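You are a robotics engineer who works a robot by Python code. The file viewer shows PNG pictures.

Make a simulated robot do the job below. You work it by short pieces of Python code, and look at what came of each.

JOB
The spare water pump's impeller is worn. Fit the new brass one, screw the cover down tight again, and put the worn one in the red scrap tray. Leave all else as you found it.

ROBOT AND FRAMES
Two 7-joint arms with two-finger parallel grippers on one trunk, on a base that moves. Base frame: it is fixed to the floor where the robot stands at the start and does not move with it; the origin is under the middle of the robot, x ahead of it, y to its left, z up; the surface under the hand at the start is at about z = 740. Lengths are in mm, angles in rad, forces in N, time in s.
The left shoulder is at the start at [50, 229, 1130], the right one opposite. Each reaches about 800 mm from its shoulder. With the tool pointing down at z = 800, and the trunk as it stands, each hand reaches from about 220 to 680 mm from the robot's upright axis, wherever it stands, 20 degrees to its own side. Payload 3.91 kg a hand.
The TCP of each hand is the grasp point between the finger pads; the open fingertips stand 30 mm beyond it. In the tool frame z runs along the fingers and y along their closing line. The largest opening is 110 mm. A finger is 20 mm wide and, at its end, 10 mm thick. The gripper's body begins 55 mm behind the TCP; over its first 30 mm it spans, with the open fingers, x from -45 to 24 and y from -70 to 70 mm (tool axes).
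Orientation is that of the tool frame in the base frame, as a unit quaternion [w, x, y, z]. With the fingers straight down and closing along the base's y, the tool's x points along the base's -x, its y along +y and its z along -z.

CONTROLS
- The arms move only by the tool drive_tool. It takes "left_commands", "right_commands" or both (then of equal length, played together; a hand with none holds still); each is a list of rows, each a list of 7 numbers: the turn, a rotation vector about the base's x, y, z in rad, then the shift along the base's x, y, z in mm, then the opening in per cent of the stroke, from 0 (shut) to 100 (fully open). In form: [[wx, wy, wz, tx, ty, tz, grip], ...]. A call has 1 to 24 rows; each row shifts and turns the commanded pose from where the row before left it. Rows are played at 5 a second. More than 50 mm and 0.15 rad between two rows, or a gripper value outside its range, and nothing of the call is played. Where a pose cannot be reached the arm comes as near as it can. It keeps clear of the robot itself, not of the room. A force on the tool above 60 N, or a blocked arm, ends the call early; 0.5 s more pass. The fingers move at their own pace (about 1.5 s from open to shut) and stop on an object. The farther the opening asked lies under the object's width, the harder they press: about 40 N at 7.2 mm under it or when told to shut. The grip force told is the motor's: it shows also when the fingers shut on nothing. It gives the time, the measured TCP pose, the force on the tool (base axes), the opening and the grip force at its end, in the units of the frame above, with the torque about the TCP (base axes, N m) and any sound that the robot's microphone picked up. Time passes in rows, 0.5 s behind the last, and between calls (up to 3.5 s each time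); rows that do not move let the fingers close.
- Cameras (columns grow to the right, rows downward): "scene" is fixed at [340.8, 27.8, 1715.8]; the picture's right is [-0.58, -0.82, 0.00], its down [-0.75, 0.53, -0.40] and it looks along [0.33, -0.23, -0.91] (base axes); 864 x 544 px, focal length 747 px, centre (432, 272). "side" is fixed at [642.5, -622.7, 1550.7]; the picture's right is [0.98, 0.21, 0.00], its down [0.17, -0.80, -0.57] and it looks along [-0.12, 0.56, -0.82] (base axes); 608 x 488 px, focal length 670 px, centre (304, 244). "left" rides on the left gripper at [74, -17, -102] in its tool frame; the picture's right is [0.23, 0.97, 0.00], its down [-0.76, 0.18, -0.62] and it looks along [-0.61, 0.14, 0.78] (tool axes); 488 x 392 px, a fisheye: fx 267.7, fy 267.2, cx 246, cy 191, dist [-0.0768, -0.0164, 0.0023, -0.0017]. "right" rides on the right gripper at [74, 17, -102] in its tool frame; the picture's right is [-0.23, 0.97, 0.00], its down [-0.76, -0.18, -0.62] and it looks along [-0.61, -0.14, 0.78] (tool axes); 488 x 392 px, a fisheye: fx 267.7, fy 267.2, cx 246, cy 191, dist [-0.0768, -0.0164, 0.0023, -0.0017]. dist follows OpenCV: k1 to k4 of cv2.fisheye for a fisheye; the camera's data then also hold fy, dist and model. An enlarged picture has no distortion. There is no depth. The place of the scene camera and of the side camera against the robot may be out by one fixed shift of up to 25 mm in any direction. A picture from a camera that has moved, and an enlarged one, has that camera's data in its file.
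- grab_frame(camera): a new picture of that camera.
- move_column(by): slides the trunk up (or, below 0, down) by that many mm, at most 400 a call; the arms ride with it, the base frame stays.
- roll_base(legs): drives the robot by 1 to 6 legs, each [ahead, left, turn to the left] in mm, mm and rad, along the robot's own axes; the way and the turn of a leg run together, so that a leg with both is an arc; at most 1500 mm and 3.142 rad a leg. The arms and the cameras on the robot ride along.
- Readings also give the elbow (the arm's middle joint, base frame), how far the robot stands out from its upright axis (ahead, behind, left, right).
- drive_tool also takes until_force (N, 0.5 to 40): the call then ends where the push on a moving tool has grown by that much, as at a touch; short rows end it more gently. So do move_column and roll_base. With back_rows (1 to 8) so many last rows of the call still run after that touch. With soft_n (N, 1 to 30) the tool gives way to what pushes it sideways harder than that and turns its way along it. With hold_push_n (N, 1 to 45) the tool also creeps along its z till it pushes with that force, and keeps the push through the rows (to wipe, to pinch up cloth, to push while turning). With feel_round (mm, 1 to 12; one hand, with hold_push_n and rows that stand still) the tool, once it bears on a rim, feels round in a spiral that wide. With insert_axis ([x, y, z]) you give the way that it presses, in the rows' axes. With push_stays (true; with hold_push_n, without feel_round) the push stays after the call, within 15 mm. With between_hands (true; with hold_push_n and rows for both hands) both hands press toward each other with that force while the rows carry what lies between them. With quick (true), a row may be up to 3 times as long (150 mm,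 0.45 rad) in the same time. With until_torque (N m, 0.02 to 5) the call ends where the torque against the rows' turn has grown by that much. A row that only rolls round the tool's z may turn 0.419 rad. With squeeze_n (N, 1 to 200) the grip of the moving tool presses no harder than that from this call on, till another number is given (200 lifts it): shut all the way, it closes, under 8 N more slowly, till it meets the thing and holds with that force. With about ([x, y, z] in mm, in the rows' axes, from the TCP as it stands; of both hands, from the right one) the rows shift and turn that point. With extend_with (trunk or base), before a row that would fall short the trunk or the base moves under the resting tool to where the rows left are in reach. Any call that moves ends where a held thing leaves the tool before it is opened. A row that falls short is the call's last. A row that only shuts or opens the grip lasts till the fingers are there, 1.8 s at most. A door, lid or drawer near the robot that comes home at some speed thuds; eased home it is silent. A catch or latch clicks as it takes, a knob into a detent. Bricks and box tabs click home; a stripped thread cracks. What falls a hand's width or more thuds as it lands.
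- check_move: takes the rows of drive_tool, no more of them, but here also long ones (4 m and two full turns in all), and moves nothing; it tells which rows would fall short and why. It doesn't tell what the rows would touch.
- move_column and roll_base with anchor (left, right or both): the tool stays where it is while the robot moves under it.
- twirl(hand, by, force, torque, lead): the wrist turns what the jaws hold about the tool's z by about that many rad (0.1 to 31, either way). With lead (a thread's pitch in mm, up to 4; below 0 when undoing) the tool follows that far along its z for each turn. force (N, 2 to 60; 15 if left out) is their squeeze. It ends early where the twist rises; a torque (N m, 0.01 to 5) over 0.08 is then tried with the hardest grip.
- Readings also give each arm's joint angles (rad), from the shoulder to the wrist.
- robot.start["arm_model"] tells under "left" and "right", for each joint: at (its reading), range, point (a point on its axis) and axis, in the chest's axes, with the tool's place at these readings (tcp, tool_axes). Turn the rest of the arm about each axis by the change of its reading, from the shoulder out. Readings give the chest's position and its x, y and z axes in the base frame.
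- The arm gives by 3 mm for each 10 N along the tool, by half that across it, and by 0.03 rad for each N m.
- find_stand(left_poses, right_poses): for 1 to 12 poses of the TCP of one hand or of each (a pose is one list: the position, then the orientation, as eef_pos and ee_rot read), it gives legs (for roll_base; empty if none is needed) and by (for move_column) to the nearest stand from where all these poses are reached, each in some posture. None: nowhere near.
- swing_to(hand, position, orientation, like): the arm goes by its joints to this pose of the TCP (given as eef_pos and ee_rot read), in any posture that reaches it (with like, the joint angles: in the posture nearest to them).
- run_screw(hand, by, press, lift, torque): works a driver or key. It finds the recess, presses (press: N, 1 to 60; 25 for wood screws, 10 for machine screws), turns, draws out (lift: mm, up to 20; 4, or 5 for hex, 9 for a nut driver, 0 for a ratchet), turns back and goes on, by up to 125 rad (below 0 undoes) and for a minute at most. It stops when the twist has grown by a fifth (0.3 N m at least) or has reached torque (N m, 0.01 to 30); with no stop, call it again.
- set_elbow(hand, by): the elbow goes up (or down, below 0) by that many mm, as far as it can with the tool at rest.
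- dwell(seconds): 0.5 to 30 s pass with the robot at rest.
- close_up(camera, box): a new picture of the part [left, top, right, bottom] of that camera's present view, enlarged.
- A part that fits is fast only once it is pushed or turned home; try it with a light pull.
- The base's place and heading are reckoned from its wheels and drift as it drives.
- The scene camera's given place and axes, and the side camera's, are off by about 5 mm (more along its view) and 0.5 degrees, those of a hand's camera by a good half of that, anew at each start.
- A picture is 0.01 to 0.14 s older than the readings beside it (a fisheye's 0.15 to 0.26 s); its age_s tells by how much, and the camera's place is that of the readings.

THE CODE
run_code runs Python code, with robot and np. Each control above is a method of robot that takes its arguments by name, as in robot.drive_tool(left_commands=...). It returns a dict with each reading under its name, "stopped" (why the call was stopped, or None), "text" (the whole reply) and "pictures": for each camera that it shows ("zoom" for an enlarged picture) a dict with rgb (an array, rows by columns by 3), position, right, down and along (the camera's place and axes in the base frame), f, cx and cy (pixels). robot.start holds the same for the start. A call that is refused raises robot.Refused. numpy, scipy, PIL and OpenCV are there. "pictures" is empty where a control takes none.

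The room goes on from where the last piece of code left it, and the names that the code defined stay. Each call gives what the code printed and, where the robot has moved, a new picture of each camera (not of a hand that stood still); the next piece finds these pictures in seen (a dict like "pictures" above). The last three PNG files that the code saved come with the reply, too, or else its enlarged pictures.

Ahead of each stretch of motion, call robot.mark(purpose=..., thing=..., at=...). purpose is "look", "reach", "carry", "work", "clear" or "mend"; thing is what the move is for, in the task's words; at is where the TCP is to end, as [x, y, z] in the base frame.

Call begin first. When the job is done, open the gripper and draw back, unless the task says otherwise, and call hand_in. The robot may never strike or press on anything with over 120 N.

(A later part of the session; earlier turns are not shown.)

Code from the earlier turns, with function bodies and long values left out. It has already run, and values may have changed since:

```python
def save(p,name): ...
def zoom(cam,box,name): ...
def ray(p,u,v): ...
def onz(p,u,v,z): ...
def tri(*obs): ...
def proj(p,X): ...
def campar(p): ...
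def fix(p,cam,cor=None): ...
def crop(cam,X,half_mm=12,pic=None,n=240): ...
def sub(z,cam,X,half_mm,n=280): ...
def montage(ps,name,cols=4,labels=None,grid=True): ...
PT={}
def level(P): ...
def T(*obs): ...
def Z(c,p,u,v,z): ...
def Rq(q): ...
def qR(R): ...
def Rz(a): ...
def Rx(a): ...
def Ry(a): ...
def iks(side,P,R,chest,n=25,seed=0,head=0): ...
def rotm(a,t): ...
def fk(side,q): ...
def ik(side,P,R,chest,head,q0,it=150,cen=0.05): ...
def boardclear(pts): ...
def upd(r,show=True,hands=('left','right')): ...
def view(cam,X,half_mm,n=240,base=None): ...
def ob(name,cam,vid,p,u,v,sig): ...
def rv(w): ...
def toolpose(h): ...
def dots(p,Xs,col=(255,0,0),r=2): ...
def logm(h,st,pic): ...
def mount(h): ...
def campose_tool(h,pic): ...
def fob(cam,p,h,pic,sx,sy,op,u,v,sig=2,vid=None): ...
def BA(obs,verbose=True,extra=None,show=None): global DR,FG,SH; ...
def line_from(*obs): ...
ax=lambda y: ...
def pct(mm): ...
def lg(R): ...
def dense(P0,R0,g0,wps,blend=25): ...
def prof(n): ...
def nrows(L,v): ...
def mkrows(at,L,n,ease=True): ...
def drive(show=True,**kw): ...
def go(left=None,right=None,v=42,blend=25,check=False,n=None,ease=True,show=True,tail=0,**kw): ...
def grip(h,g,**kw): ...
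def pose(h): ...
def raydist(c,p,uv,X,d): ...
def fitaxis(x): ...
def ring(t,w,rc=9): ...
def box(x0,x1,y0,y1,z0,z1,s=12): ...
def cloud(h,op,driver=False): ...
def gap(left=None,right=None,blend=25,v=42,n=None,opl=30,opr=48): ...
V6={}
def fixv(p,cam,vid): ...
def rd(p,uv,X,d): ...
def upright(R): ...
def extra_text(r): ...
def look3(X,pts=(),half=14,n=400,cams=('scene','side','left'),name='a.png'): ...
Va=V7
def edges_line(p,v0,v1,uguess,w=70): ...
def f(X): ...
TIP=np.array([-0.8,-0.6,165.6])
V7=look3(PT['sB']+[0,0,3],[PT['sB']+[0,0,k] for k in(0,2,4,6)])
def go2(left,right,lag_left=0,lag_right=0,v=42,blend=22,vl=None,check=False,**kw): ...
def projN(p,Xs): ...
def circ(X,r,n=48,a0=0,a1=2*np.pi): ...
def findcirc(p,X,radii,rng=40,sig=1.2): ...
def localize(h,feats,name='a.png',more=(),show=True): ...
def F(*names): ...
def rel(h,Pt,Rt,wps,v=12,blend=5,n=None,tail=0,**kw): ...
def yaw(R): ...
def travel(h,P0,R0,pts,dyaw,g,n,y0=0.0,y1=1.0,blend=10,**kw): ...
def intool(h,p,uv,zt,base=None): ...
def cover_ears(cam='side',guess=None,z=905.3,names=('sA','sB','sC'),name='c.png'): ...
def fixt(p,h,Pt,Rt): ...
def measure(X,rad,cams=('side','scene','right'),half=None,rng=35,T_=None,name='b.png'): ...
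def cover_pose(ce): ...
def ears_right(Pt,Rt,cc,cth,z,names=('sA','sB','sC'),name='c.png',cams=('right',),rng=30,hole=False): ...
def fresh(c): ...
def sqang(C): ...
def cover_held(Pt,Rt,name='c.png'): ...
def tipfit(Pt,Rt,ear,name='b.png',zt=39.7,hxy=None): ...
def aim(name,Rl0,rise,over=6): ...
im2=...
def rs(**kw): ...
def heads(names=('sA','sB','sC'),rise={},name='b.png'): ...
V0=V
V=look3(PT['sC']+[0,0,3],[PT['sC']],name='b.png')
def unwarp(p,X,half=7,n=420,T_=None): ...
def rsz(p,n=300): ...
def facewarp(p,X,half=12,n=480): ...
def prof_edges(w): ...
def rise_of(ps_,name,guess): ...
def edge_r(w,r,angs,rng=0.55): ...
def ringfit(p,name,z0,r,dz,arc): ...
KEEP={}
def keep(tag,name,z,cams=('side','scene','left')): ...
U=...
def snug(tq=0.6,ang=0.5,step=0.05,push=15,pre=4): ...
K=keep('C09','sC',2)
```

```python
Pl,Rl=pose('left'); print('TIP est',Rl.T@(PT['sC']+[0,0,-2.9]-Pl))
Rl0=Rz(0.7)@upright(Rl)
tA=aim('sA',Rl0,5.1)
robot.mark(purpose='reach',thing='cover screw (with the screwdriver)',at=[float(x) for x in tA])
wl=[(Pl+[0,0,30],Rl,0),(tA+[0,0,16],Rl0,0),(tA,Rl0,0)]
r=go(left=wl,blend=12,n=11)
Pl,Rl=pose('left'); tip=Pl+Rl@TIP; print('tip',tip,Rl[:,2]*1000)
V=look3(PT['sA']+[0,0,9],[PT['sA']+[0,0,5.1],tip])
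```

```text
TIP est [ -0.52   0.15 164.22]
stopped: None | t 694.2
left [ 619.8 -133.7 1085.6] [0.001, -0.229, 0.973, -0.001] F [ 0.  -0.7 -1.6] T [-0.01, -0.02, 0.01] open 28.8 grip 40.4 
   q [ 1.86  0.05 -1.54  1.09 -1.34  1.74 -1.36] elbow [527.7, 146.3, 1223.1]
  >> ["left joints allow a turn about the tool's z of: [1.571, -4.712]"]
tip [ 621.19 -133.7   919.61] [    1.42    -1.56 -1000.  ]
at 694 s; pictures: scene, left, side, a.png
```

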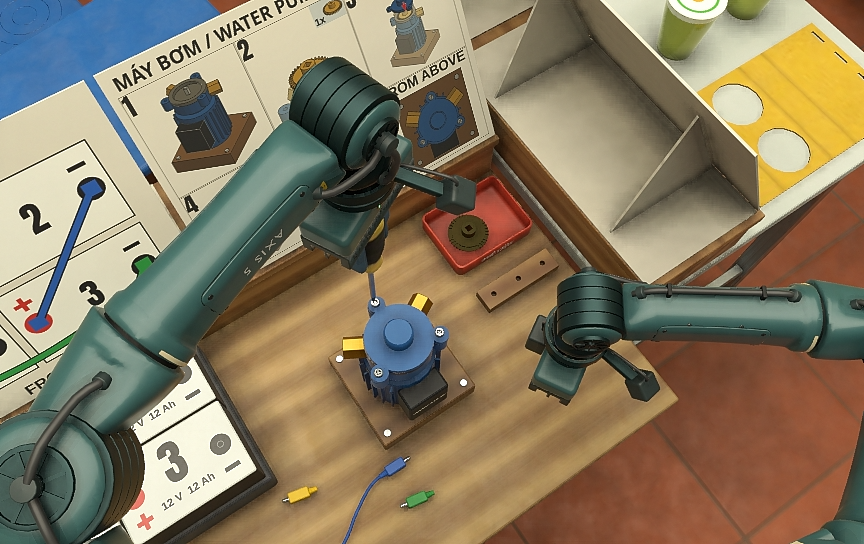

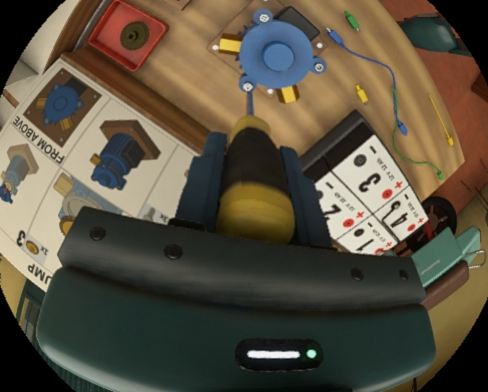

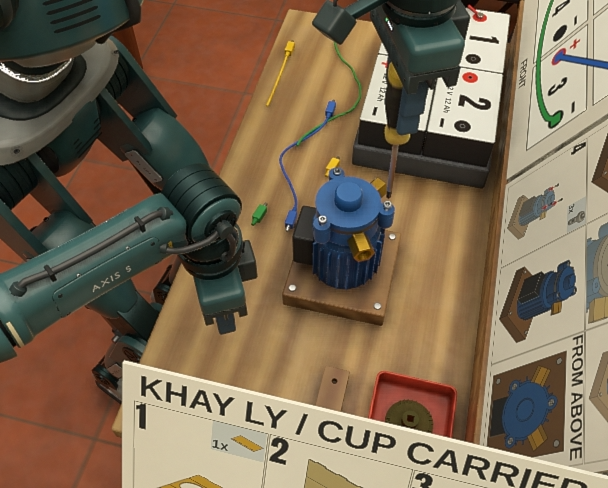

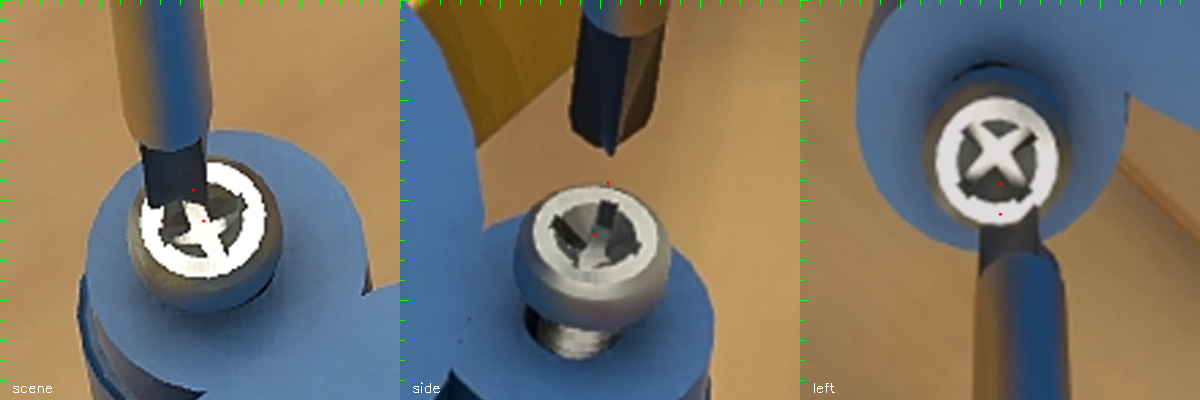

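```python
def axisxy(V,pts):
    """xy of the upright shaft from points on its centre line in the fixed cameras"""
    A=[];b=[]
    for c,(u,v) in pts:
        o,d=ray(fix(V[c],c),u,v); n=np.array([-d[1],d[0]]); n/=np.linalg.norm(n); A.append(n); b.append(n@o[:2])
    return np.linalg.lstsq(np.array(A),np.array(b),rcond=None)[0]
xy=axisxy(V,[('scene',(175,170)),('scene',(167,115)),('side',(214,95)),('side',(224,15))]); print(xy-PT['sA'][:2])
print(tri((fix(V['scene'],'scene'),177,182),(fix(V['side'],'side'),210,140))[0]-PT['sA'])
```

```text
[-0.36  1.68]
[ 0.09  1.4  14.07]
at 694 s; pictures: none, as the robot has not moved
```

```python
r=drive(left_commands=[[0,0,0,0.3,-1.3,-3.0,0]])
V=look3(PT['sA']+[0,0,9],[PT['sA']+[0,0,5.1]],name='b.png')
robot.mark(purpose='work',thing='cover screw',at=[620.,-134.,1071.])
r=rs(by=40,press=12,lift=4,torque=0.85)
Pl,Rl=pose('left'); tip=Pl+Rl@TIP; print('tip',tip,Rl[:,2]*1000)
V=look3(PT['sA']+[0,0,5],[PT['sA'],PT['sA']+[0,0,5.1],tip]); KEEP['A1']=V
```

```text
stopped: None | t 694.7
left [ 620.3 -134.4 1082.6] [0.001, -0.229, 0.973, -0.001] F [-0.7  0.3 -0.2] T [0.01, 0.01, 0.03] open 28.8 grip 40.3 
   q [ 1.85  0.04 -1.54  1.09 -1.34  1.73 -1.36] elbow [524.2, 146.2, 1219.5]
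  >> ["left joints allow a turn about the tool's z of: [1.571, -4.712]"]
stopped: None | t 754.5
left [ 620.8 -132.8 1076.6] [-0.004, 0.172, 0.985, -0.001] F [-0.1  0.3 -0.2] T [0.0, 0.03, 0.02] open 28.8 grip 40.2 
   q [ 1.77  0.05 -1.44  1.1  -1.45  1.79 -2.16] elbow [530.3, 146.1, 1198.8]
['turned: 16.214']
tip [ 619.63 -133.97  911.16] [  -8.47   -1.2  -999.96]
at 755 s; pictures: scene, left, side, b.png, a.png
```

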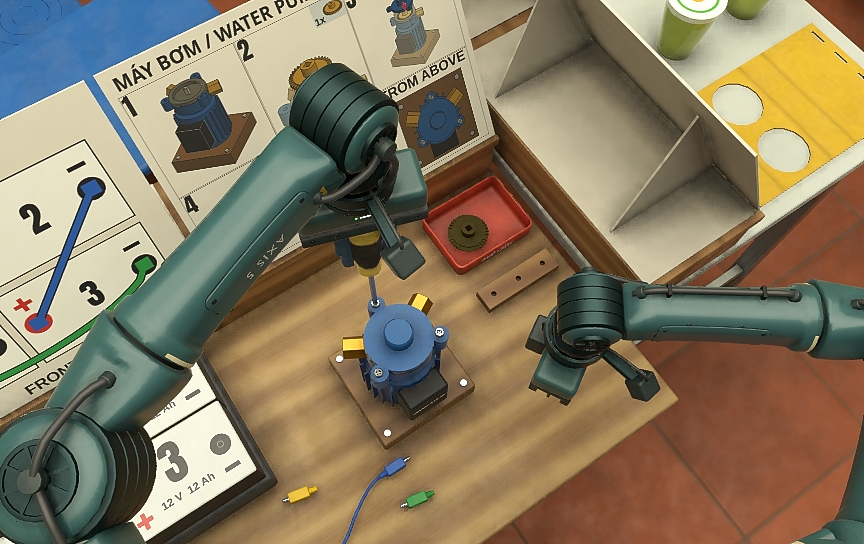

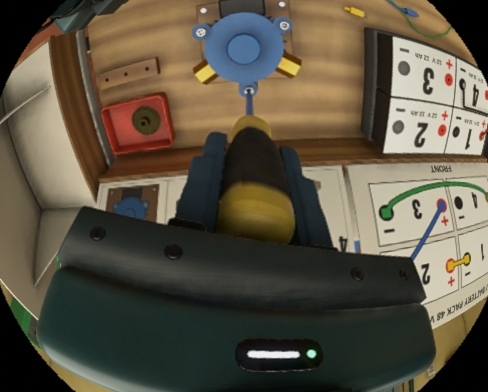

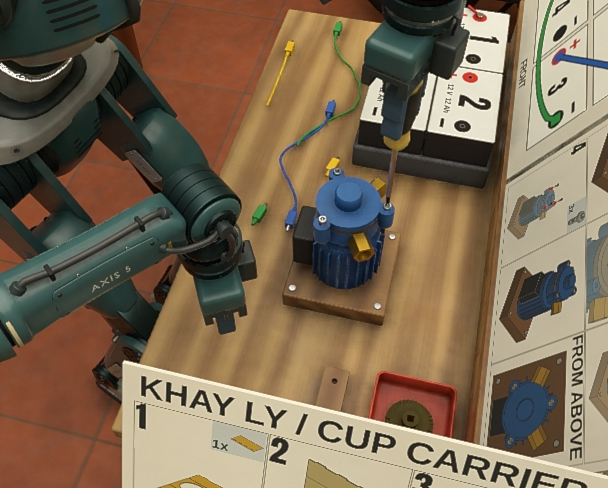

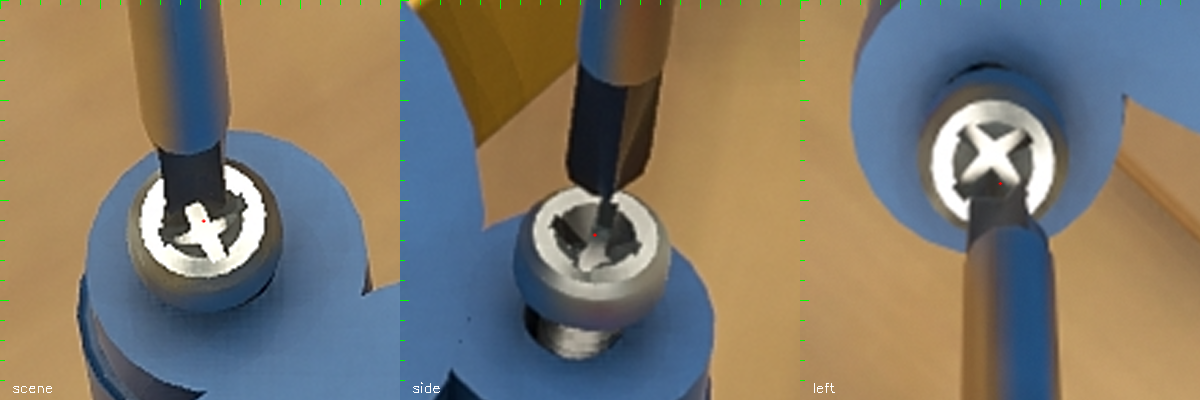

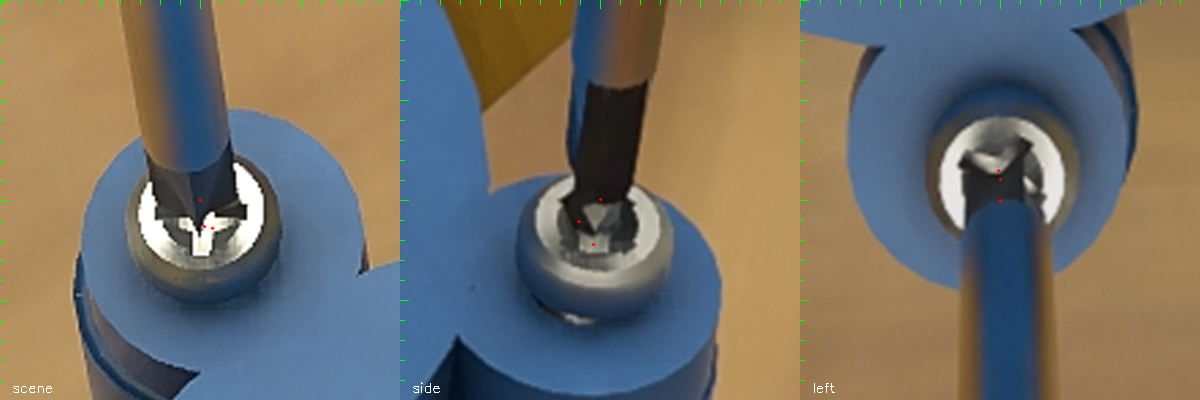

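```python
r=rs(by=30,press=12,lift=4,torque=0.85)
Pl,Rl=pose('left'); tip=Pl+Rl@TIP; print('tip',tip,Rl[:,2]*1000)
K=keep('A2','sA',2)
p=K['side']; print('top ring',np.round(ringfit(p,'sA',.28,4.45,0,1.5),3),'low rim',np.round(ringfit(p,'sA',-.2,5.4,-3.7,1.0),3))
montage([K[c] for c in K]+[unwarp(K[c],PT['sA'],n=400) for c in K],'a.png',cols=3)
```

```text
stopped: None | t 800.4
left [ 619.3 -133.5 1075.3] [-0.001, -0.002, 1.0, 0.0] F [-0.3 -0.2 -0.2] T [0.04, 0.01, 0.0] open 28.8 grip 40.4 
   q [ 1.76  0.05 -1.42  1.1  -1.46  1.8  -1.81] elbow [533.8, 146.2, 1199.1]
['turned: 15.917']
tip [ 620.2  -134.47  910.56] [  -3.24   -1.39 -999.99]
top ring [ 0.28 -0.06  0.03] low rim [-0.21 -0.07  0.02]
at 800 s; pictures: scene, left, side, a.png
```

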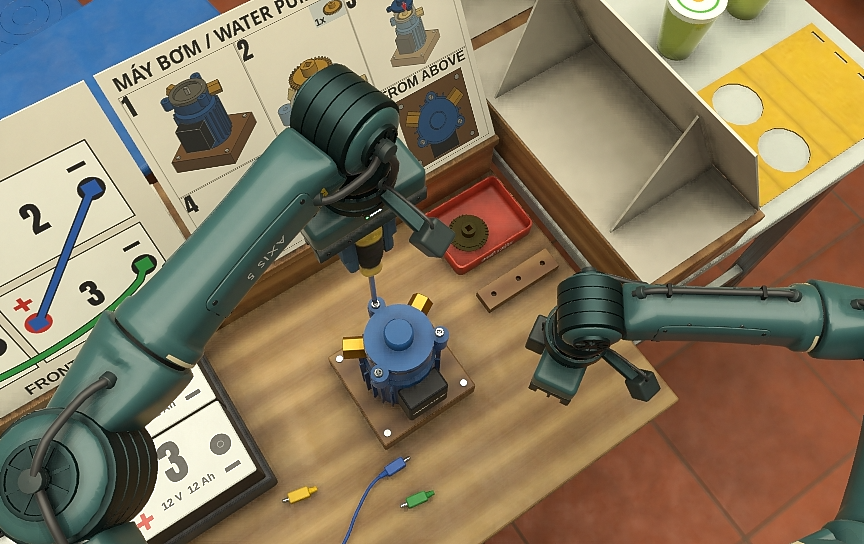

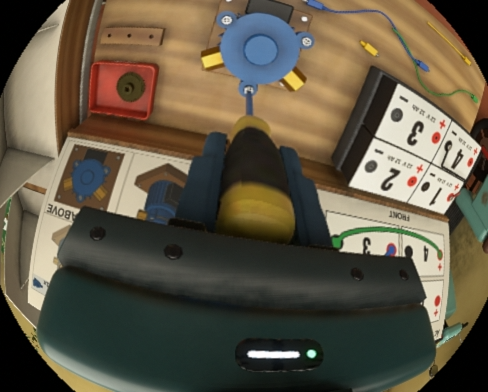

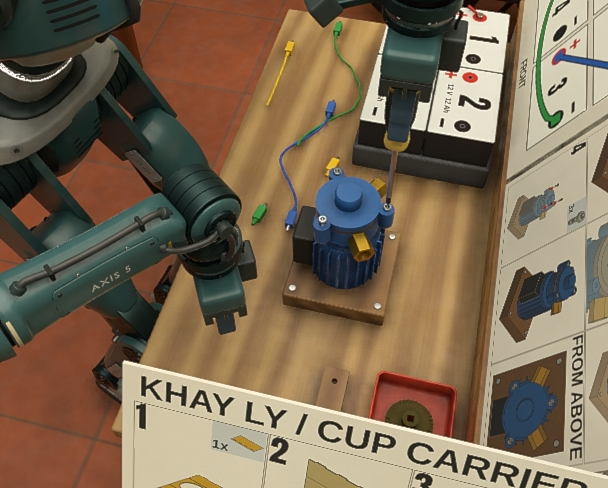

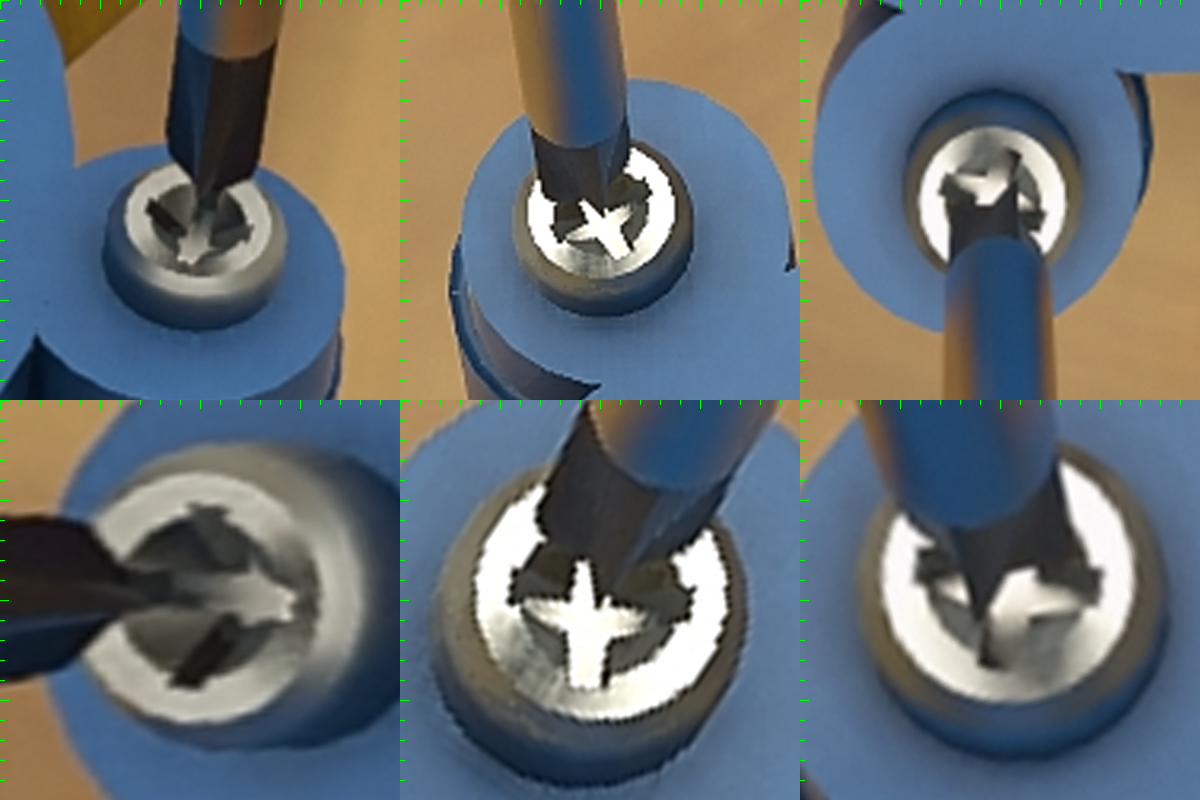

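```python
r=rs(by=3,press=15,lift=4,torque=0.85)
Pl,Rl=pose('left'); tip=Pl+Rl@TIP; print('tip',tip,Rl[:,2]*1000)
K=keep('A3','sA',2)
montage([K[c] for c in K]+[unwarp(K[c],PT['sA'],n=400) for c in K],'a.png',cols=3)
```

```text
stopped: the twist has grown | t 808.9
left [ 620.7 -133.6 1071.2] [0.001, 0.757, -0.654, 0.005] F [-0.5  1.   1.9] T [0.03, 0.0, 0.04] open 28.8 grip 39.7 
   q [ 1.78  0.06 -1.48  1.12 -1.43  1.75 -0.09] elbow [531.3, 147.0, 1200.3]
['turned: 0.96', 'stopped: the twist has grown']
tip [ 622.5  -133.87  904.58] [   6.69   -8.4  -999.94]
at 809 s; pictures: scene, left, side, a.png
```

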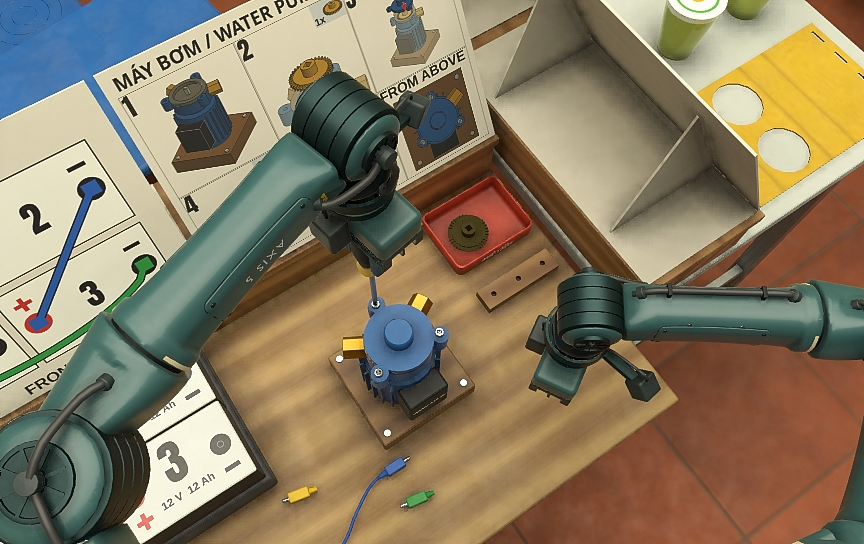

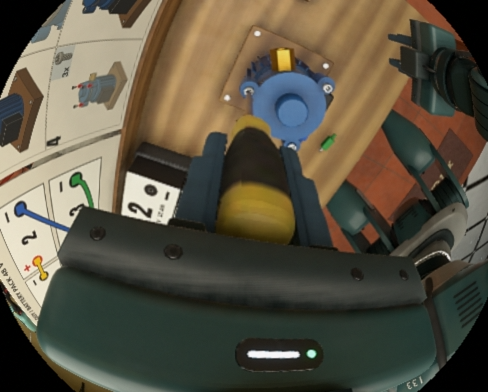

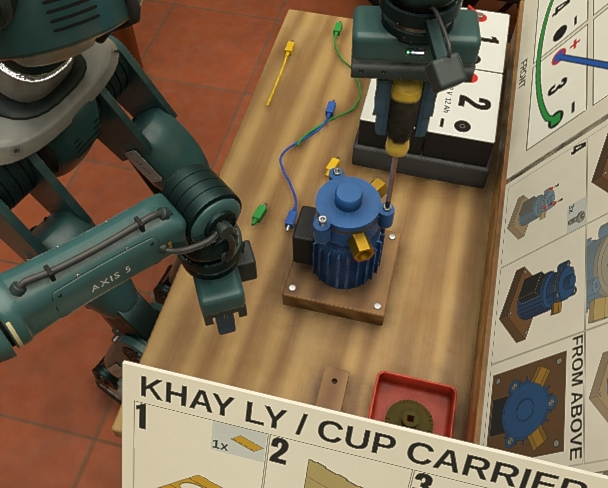

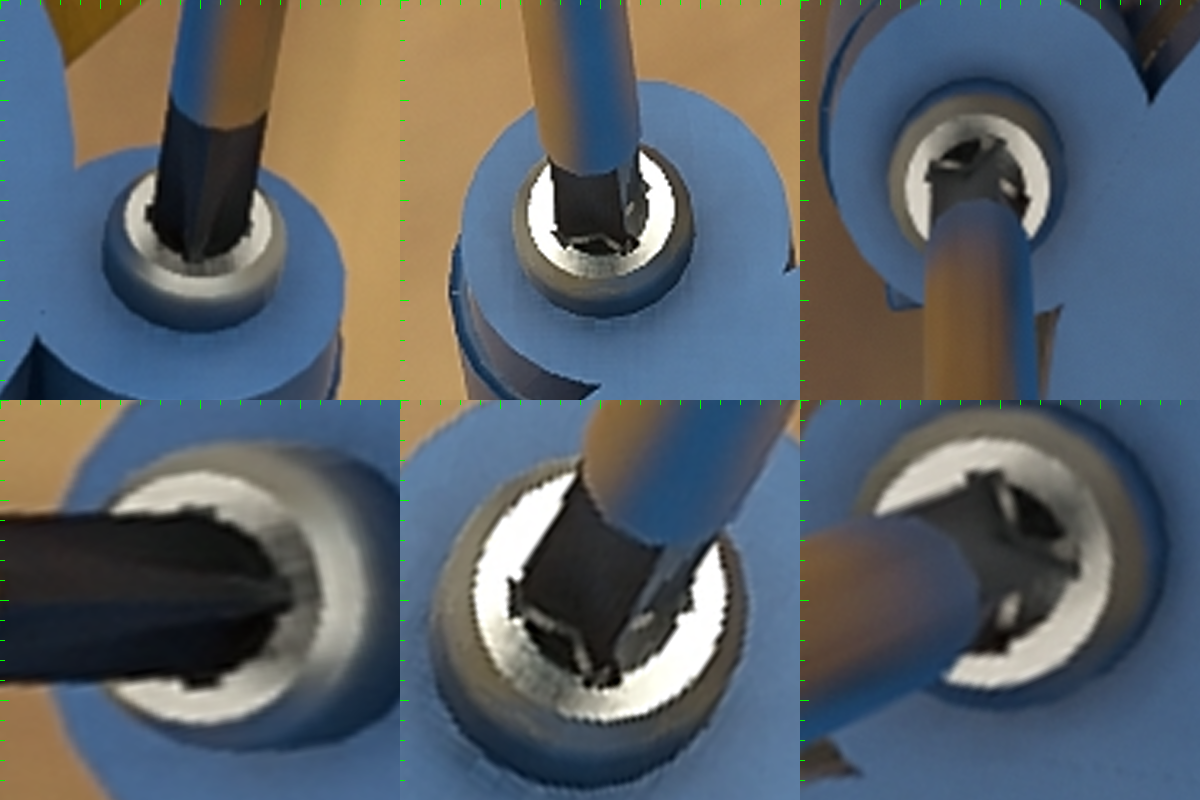

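```python
print(r['text'][-600:])
for k in('A0','A1','A2','A3'):
    z0={'A0':4.93,'A1':2.5}.get(k,0); p=KEEP[k]['side']
    print(k,'top ring',np.round(ringfit(p,'sA',z0+.28,4.45,0,1.5),3),'low rim',np.round(ringfit(p,'sA',z0-.2,5.4,-3.7,1.0),3))
W=[facewarp(KEEP[k]['side'],PT['sA']) for k in('A2','A3')]
E=np.array([prof_edges(w) for w in W]); print(((E-E[0])/W[0]['k']).round(3))
montage([unwarp(KEEP[k][c],PT['sA']+[0,0,z],n=400) for c in('side','scene') for k,z in(('A0',5.1),('A1',2.7),('A2',.2),('A3',.2))],'a.png',cols=4)
```

```text
ef_pos: [449.0, -274.9, 851.6]
right_ee_rot: [-0.001, -0.25, 0.968, -0.001]
right_contact_force: [-0.8, -0.3, -0.3]
right_ft_torque: [0.01, 0.01, 0.0]
right_opening: 29.1
right_finger_force: 0.0
right_joint angles: [1.199, 0.946, -1.457, 2.094, 1.288, -1.517, 0.394]
right_elbow: [248.3, -495.9, 1065.8]
trunk travel left (down, up): [-354.0, 149.0]
robot x, y, heading: [135.4, 16.3, -0.246]
stands out: [576.0, 295.0, 295.0, 530.0]
chest position: [133.7, 15.6, 1134.4]
chest axes: [[0.9697, -0.2442, 0.0004], [0.2442, 0.9697, 0.0], [-0.0004, 0.0001, 1.0]]
turned: 0.96
stopped: the twist has grown
A0 top ring [ 5.18 -0.07  0.03] low rim [ 4.75 -0.    0.05]
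A1 top ring [ 2.67 -0.08  0.04] low rim [2.11 0.18 0.05]
A2 top ring [ 0.28 -0.06  0.03] low rim [-0.21 -0.07  0.02]
A3 top ring [ 0.21 -0.06  0.03] low rim [-0.32 -0.09  0.02]
[[0.   0.   0.   0.   0.  ]
 [0.09 0.09 0.13 0.13 0.14]]
at 809 s; pictures: a.png
```

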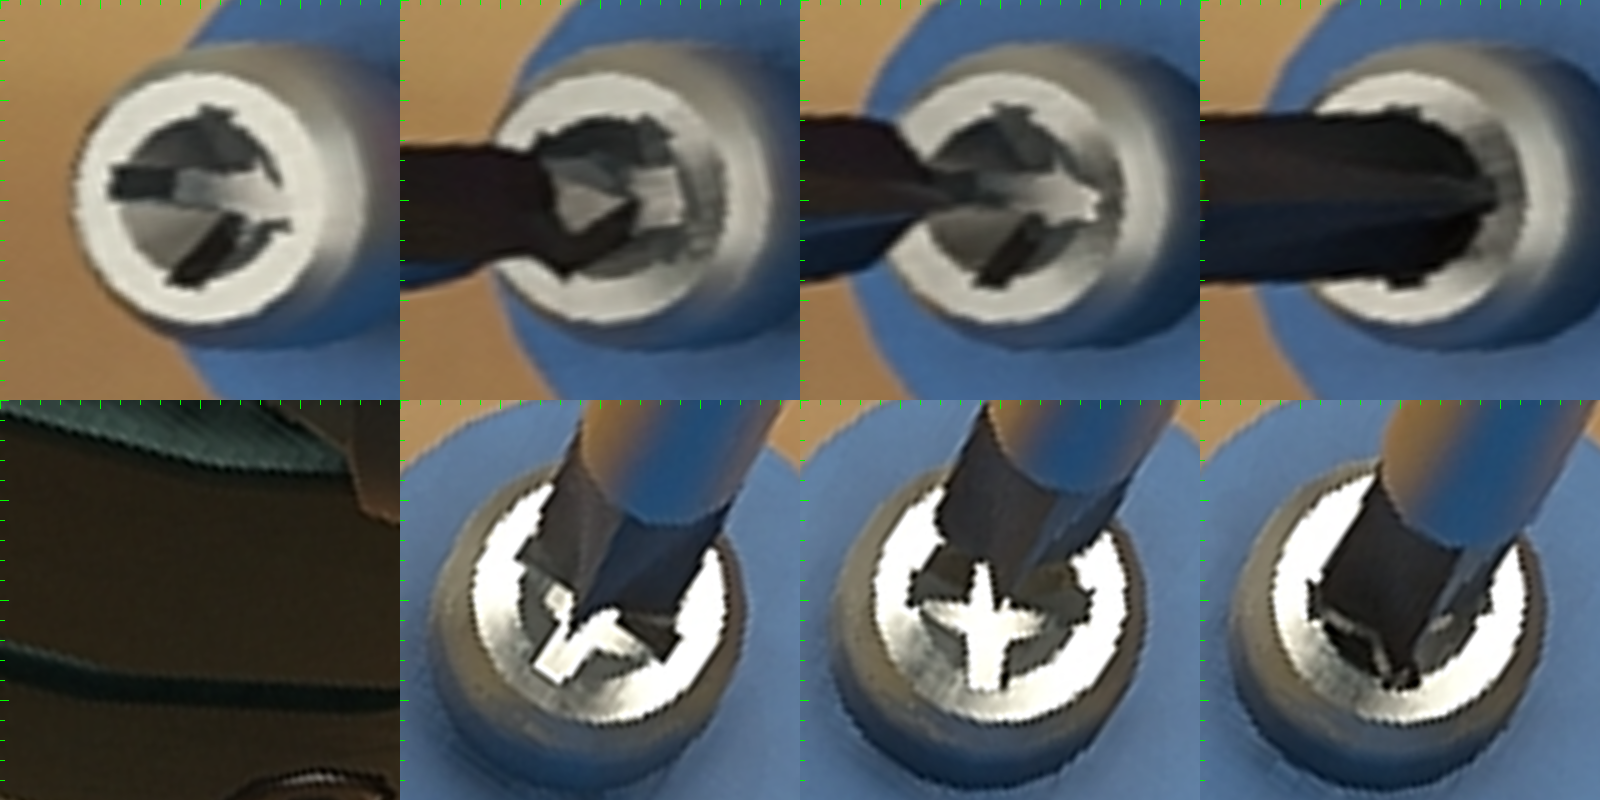

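```python
r=snug(0.8,0.6,step=0.04,push=18,pre=3)
K=keep('A4','sA',2)
montage([unwarp(KEEP[k][c],PT['sA']+[0,0,.1],n=400) for k in('A3','A4') for c in('side','scene','left')],'a.png',cols=3)
e=cover_ears('side',names=('sA','sB'),z=905,name='b.png'); e2=cover_ears('scene',names=('sA','sB','sC'),z=905,name='c.png')
for k in e2: print(k,e.get(k,np.full(3,np.nan))-PT[k],e2[k]-PT[k])
```

```text
stopped: stopped in row 7 (left hand): the torque grew by the amount asked; the commanded pose is now the measured one | t 810.8
left [ 621.6 -133.2 1069.8] [0.004, 0.736, -0.676, 0.006] F [0.2 0.3 2.8] T [0.05, 0.03, -0.01] open 28.8 grip 40.8 
   q [ 1.78  0.06 -1.47  1.12 -1.43  1.75 -0.15] elbow [530.1, 146.9, 1203.0]
  >> ["left joints allow a turn about the tool's z of: [2.793, -3.142]", 'stopped in row 7 (left hand): the torque grew by the amount asked; the commanded pose is now the measured one']
rolled 0.06446740735249623 dz -0.7255099083481582
sA [-0.53 -1.18 -3.89] [-0.47 -1.13 -3.89]
sB [-0.58 -1.15 -3.94] [-0.37 -1.03 -3.94]
sC [nan nan nan] [-0.53 -0.97 -3.96]
at 811 s; pictures: scene, left, side, a.png, b.png, c.png
```

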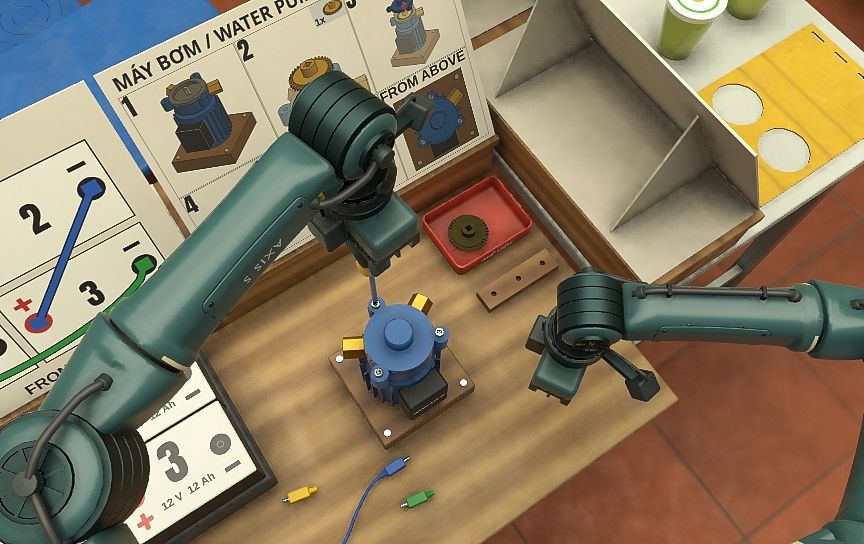

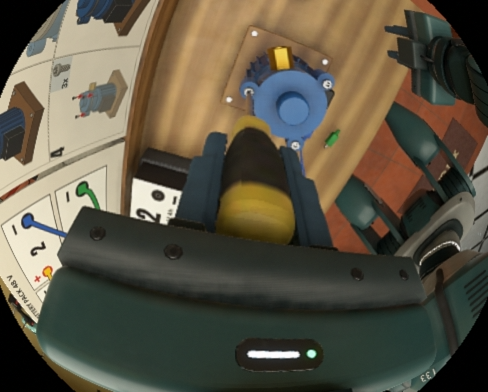

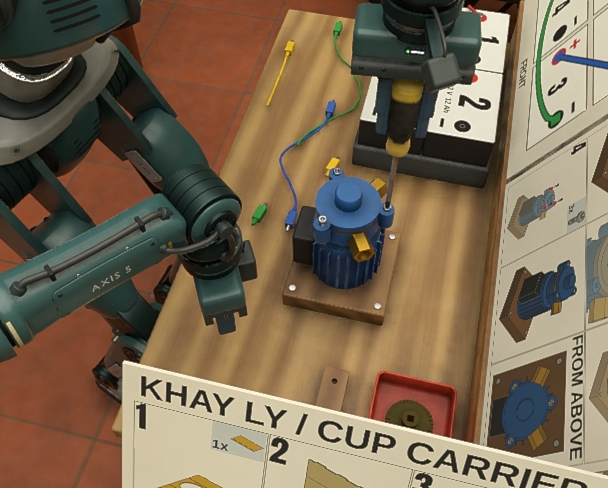

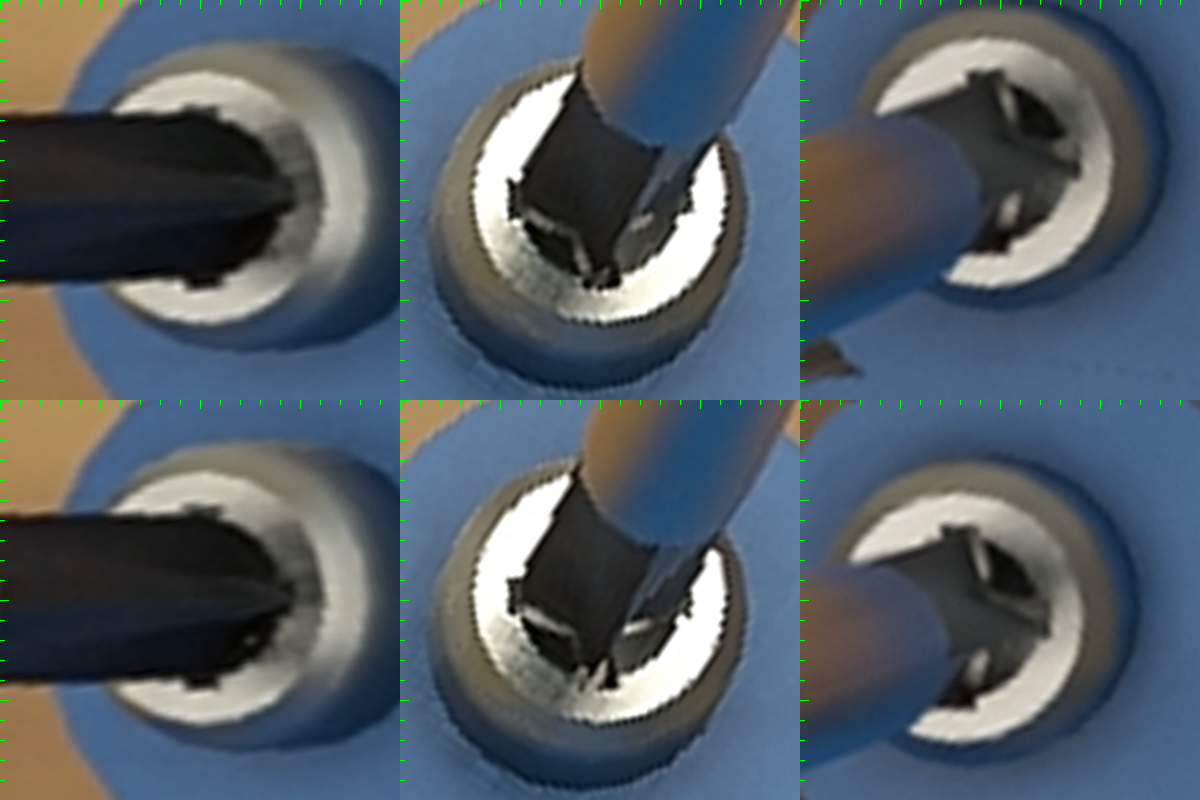

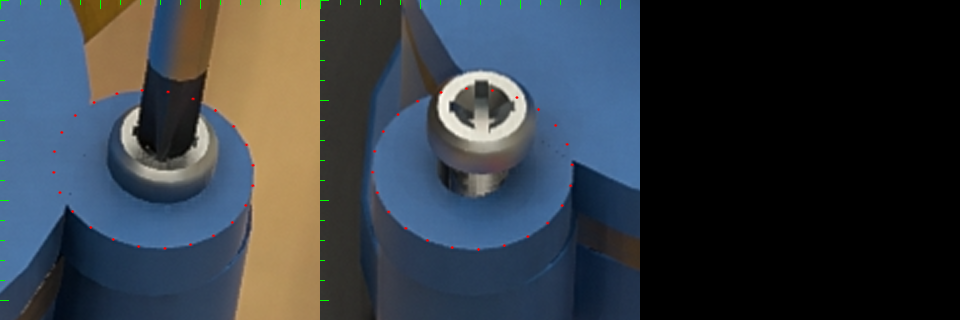

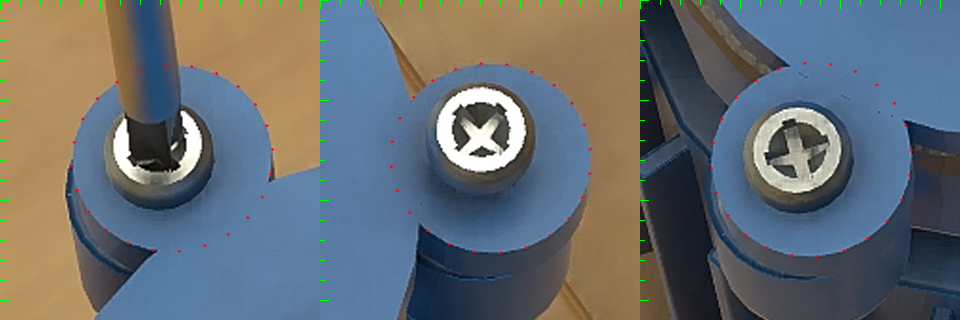

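```python
Pl,Rl=pose('left')
TIP=np.array([-0.5,0.,164.5])
Rl0=Rz(0.6)@upright(Rl)
tB=aim('sB',Rl0,5.1,5.5)
robot.mark(purpose='reach',thing='cover screw (with the screwdriver)',at=[float(x) for x in tB])
wl=[(Pl+[0,0,30],Rl,0),(tB+[0,0,16],Rl0,0),(tB,Rl0,0)]
r=go(left=wl,blend=12,n=11)
Pl,Rl=pose('left'); tip=Pl+Rl@TIP; print('tip',tip,Rl[:,2]*1000)
V=look3(PT['sB']+[0,0,9],[PT['sB']+[0,0,5.1],tip])
```

```text
stopped: None | t 813.4
left [ 551.6 -173.5 1085.3] [0.0, 0.903, -0.429, 0.0] F [ 0.3  0.1 -1.2] T [0.02, -0.01, 0.02] open 28.8 grip 39.9 
   q [ 1.84 -0.04 -1.47  1.21 -1.35  1.74  0.64] elbow [516.1, 120.8, 1219.1]
  >> ["left joints allow a turn about the tool's z of: [3.665, -2.443]"]
tip [ 550.73 -173.17  919.97] [    1.06    -1.27 -1000.  ]
at 813 s; pictures: scene, left, side, a.png
```

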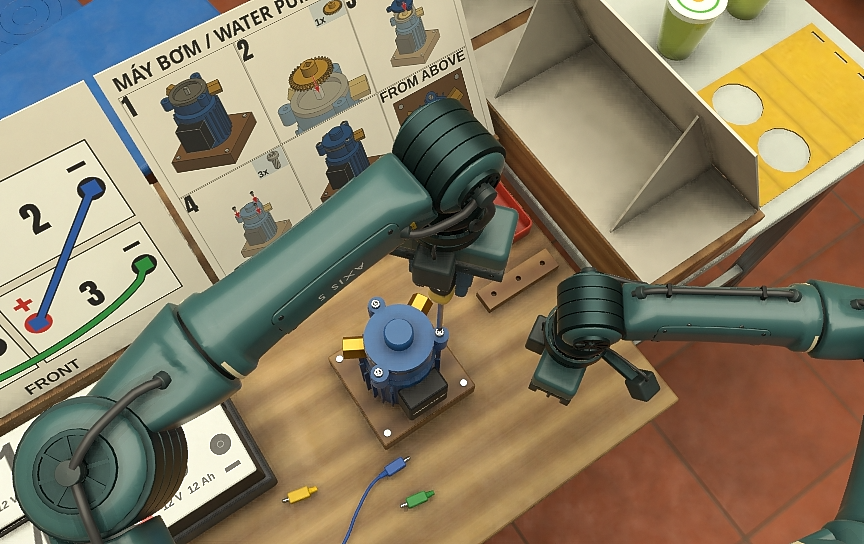

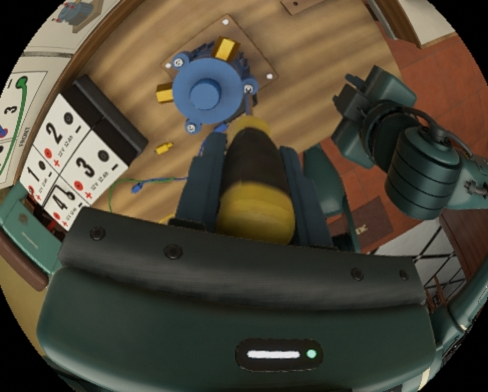

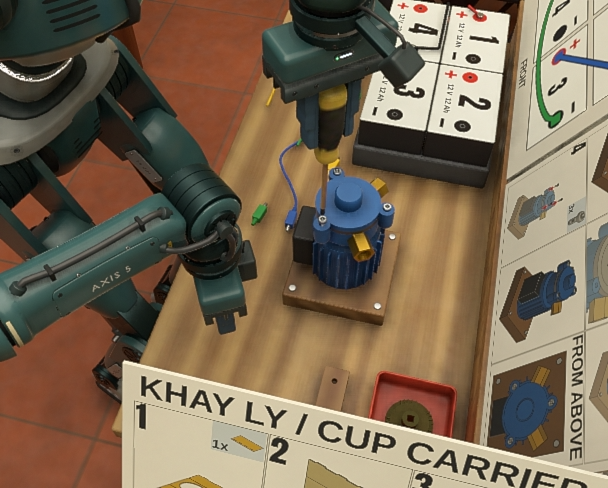

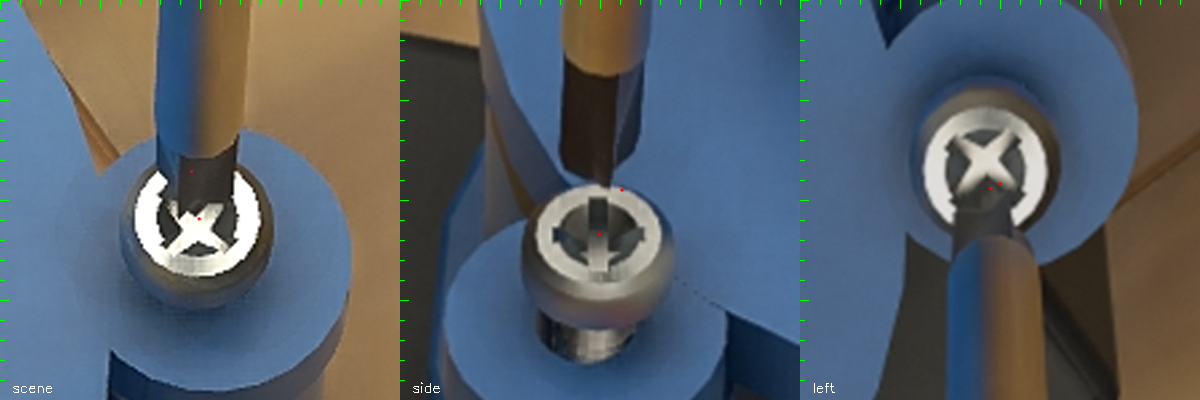

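```python
robot.mark(purpose='work',thing='cover screw',at=[549.5,-173.,1071.])
r=rs(by=40,press=13,lift=4,torque=0.85)
Pl,Rl=pose('left'); tip=Pl+Rl@TIP; print('tip',tip,Rl[:,2]*1000)
V=look3(PT['sB']+[0,0,5],[PT['sB'],PT['sB']+[0,0,5.1],tip]); KEEP['B1']=V
```

```text
stopped: None | t 873.3
left [ 548.6 -173.7 1077.7] [-0.007, 0.282, 0.959, 0.003] F [-0.9  0.  -0.6] T [0.01, 0.01, 0.02] open 28.8 grip 39.9 
   q [ 1.78 -0.05 -1.41  1.21 -1.41  1.79 -2.17] elbow [522.1, 117.0, 1202.4]
['turned: 17.087']
tip [ 547.09 -172.17  913.1 ] [ -12.72    9.39 -999.87]
at 873 s; pictures: scene, left, side, a.png
```

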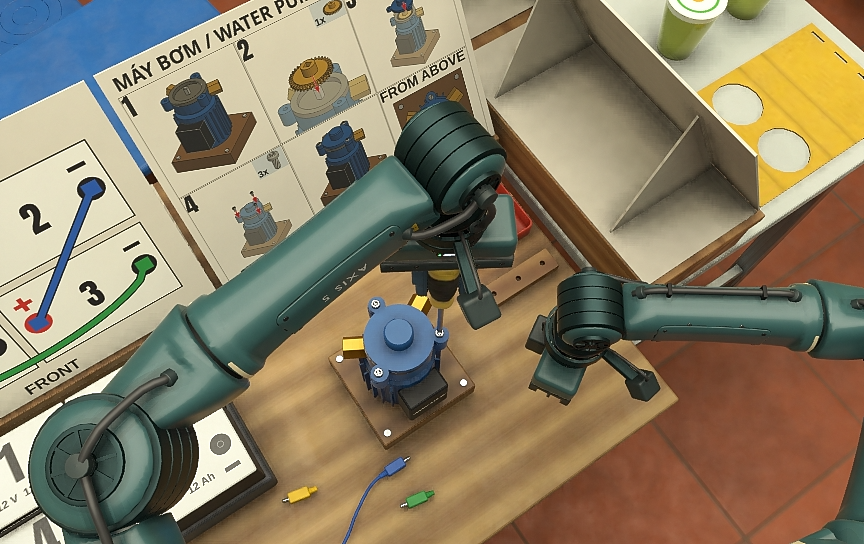

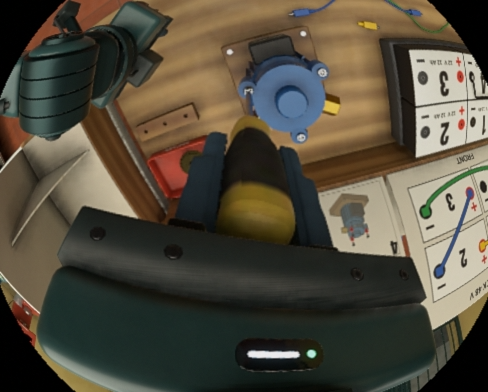

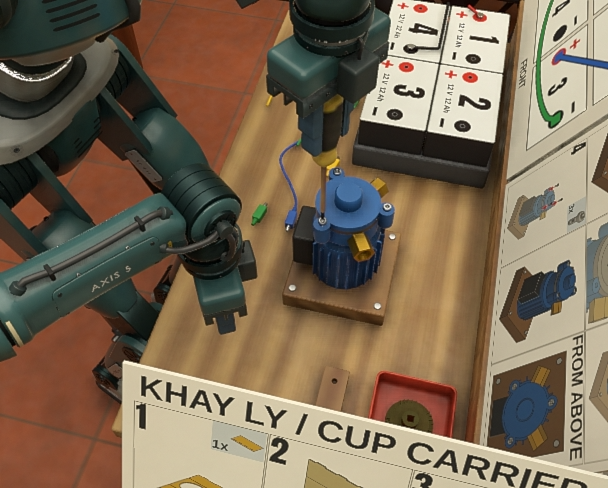

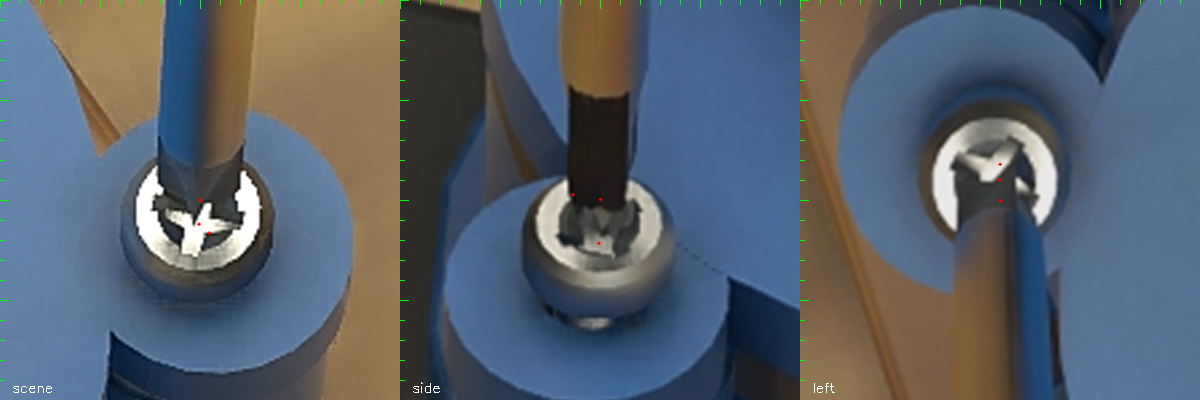

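```python
r=rs(by=30,press=13,lift=4,torque=0.85)
Pl,Rl=pose('left'); tip=Pl+Rl@TIP; print('tip',tip,Rl[:,2]*1000)
K=keep('B2','sB',2)
p=K['side']; print('top ring',np.round(ringfit(p,'sB',.28,4.45,0,1.5),3),'low rim',np.round(ringfit(p,'sB',-.2,5.4,-3.7,1.0),3))
montage([K[c] for c in K]+[unwarp(K[c],PT['sB'],n=400) for c in K],'a.png',cols=3)
```

```text
stopped: the twist has grown | t 921.4
left [ 549.7 -173.9 1069.8] [-0.007, -0.265, 0.964, -0.001] F [-0.3  0.3 -0.7] T [0.07, 0.09, -0.01] open 28.8 grip 40.3 
   q [ 1.78 -0.04 -1.43  1.23 -1.41  1.76 -1.06] elbow [523.3, 120.3, 1202.6]
['turned: 16.301', 'stopped: the twist has grown']
tip [ 548.03 -174.99  905.35] [ -14.28   -6.43 -999.88]
top ring [0.19 0.07 0.04] low rim [-0.31  0.03  0.02]
at 921 s; pictures: scene, left, side, a.png
```

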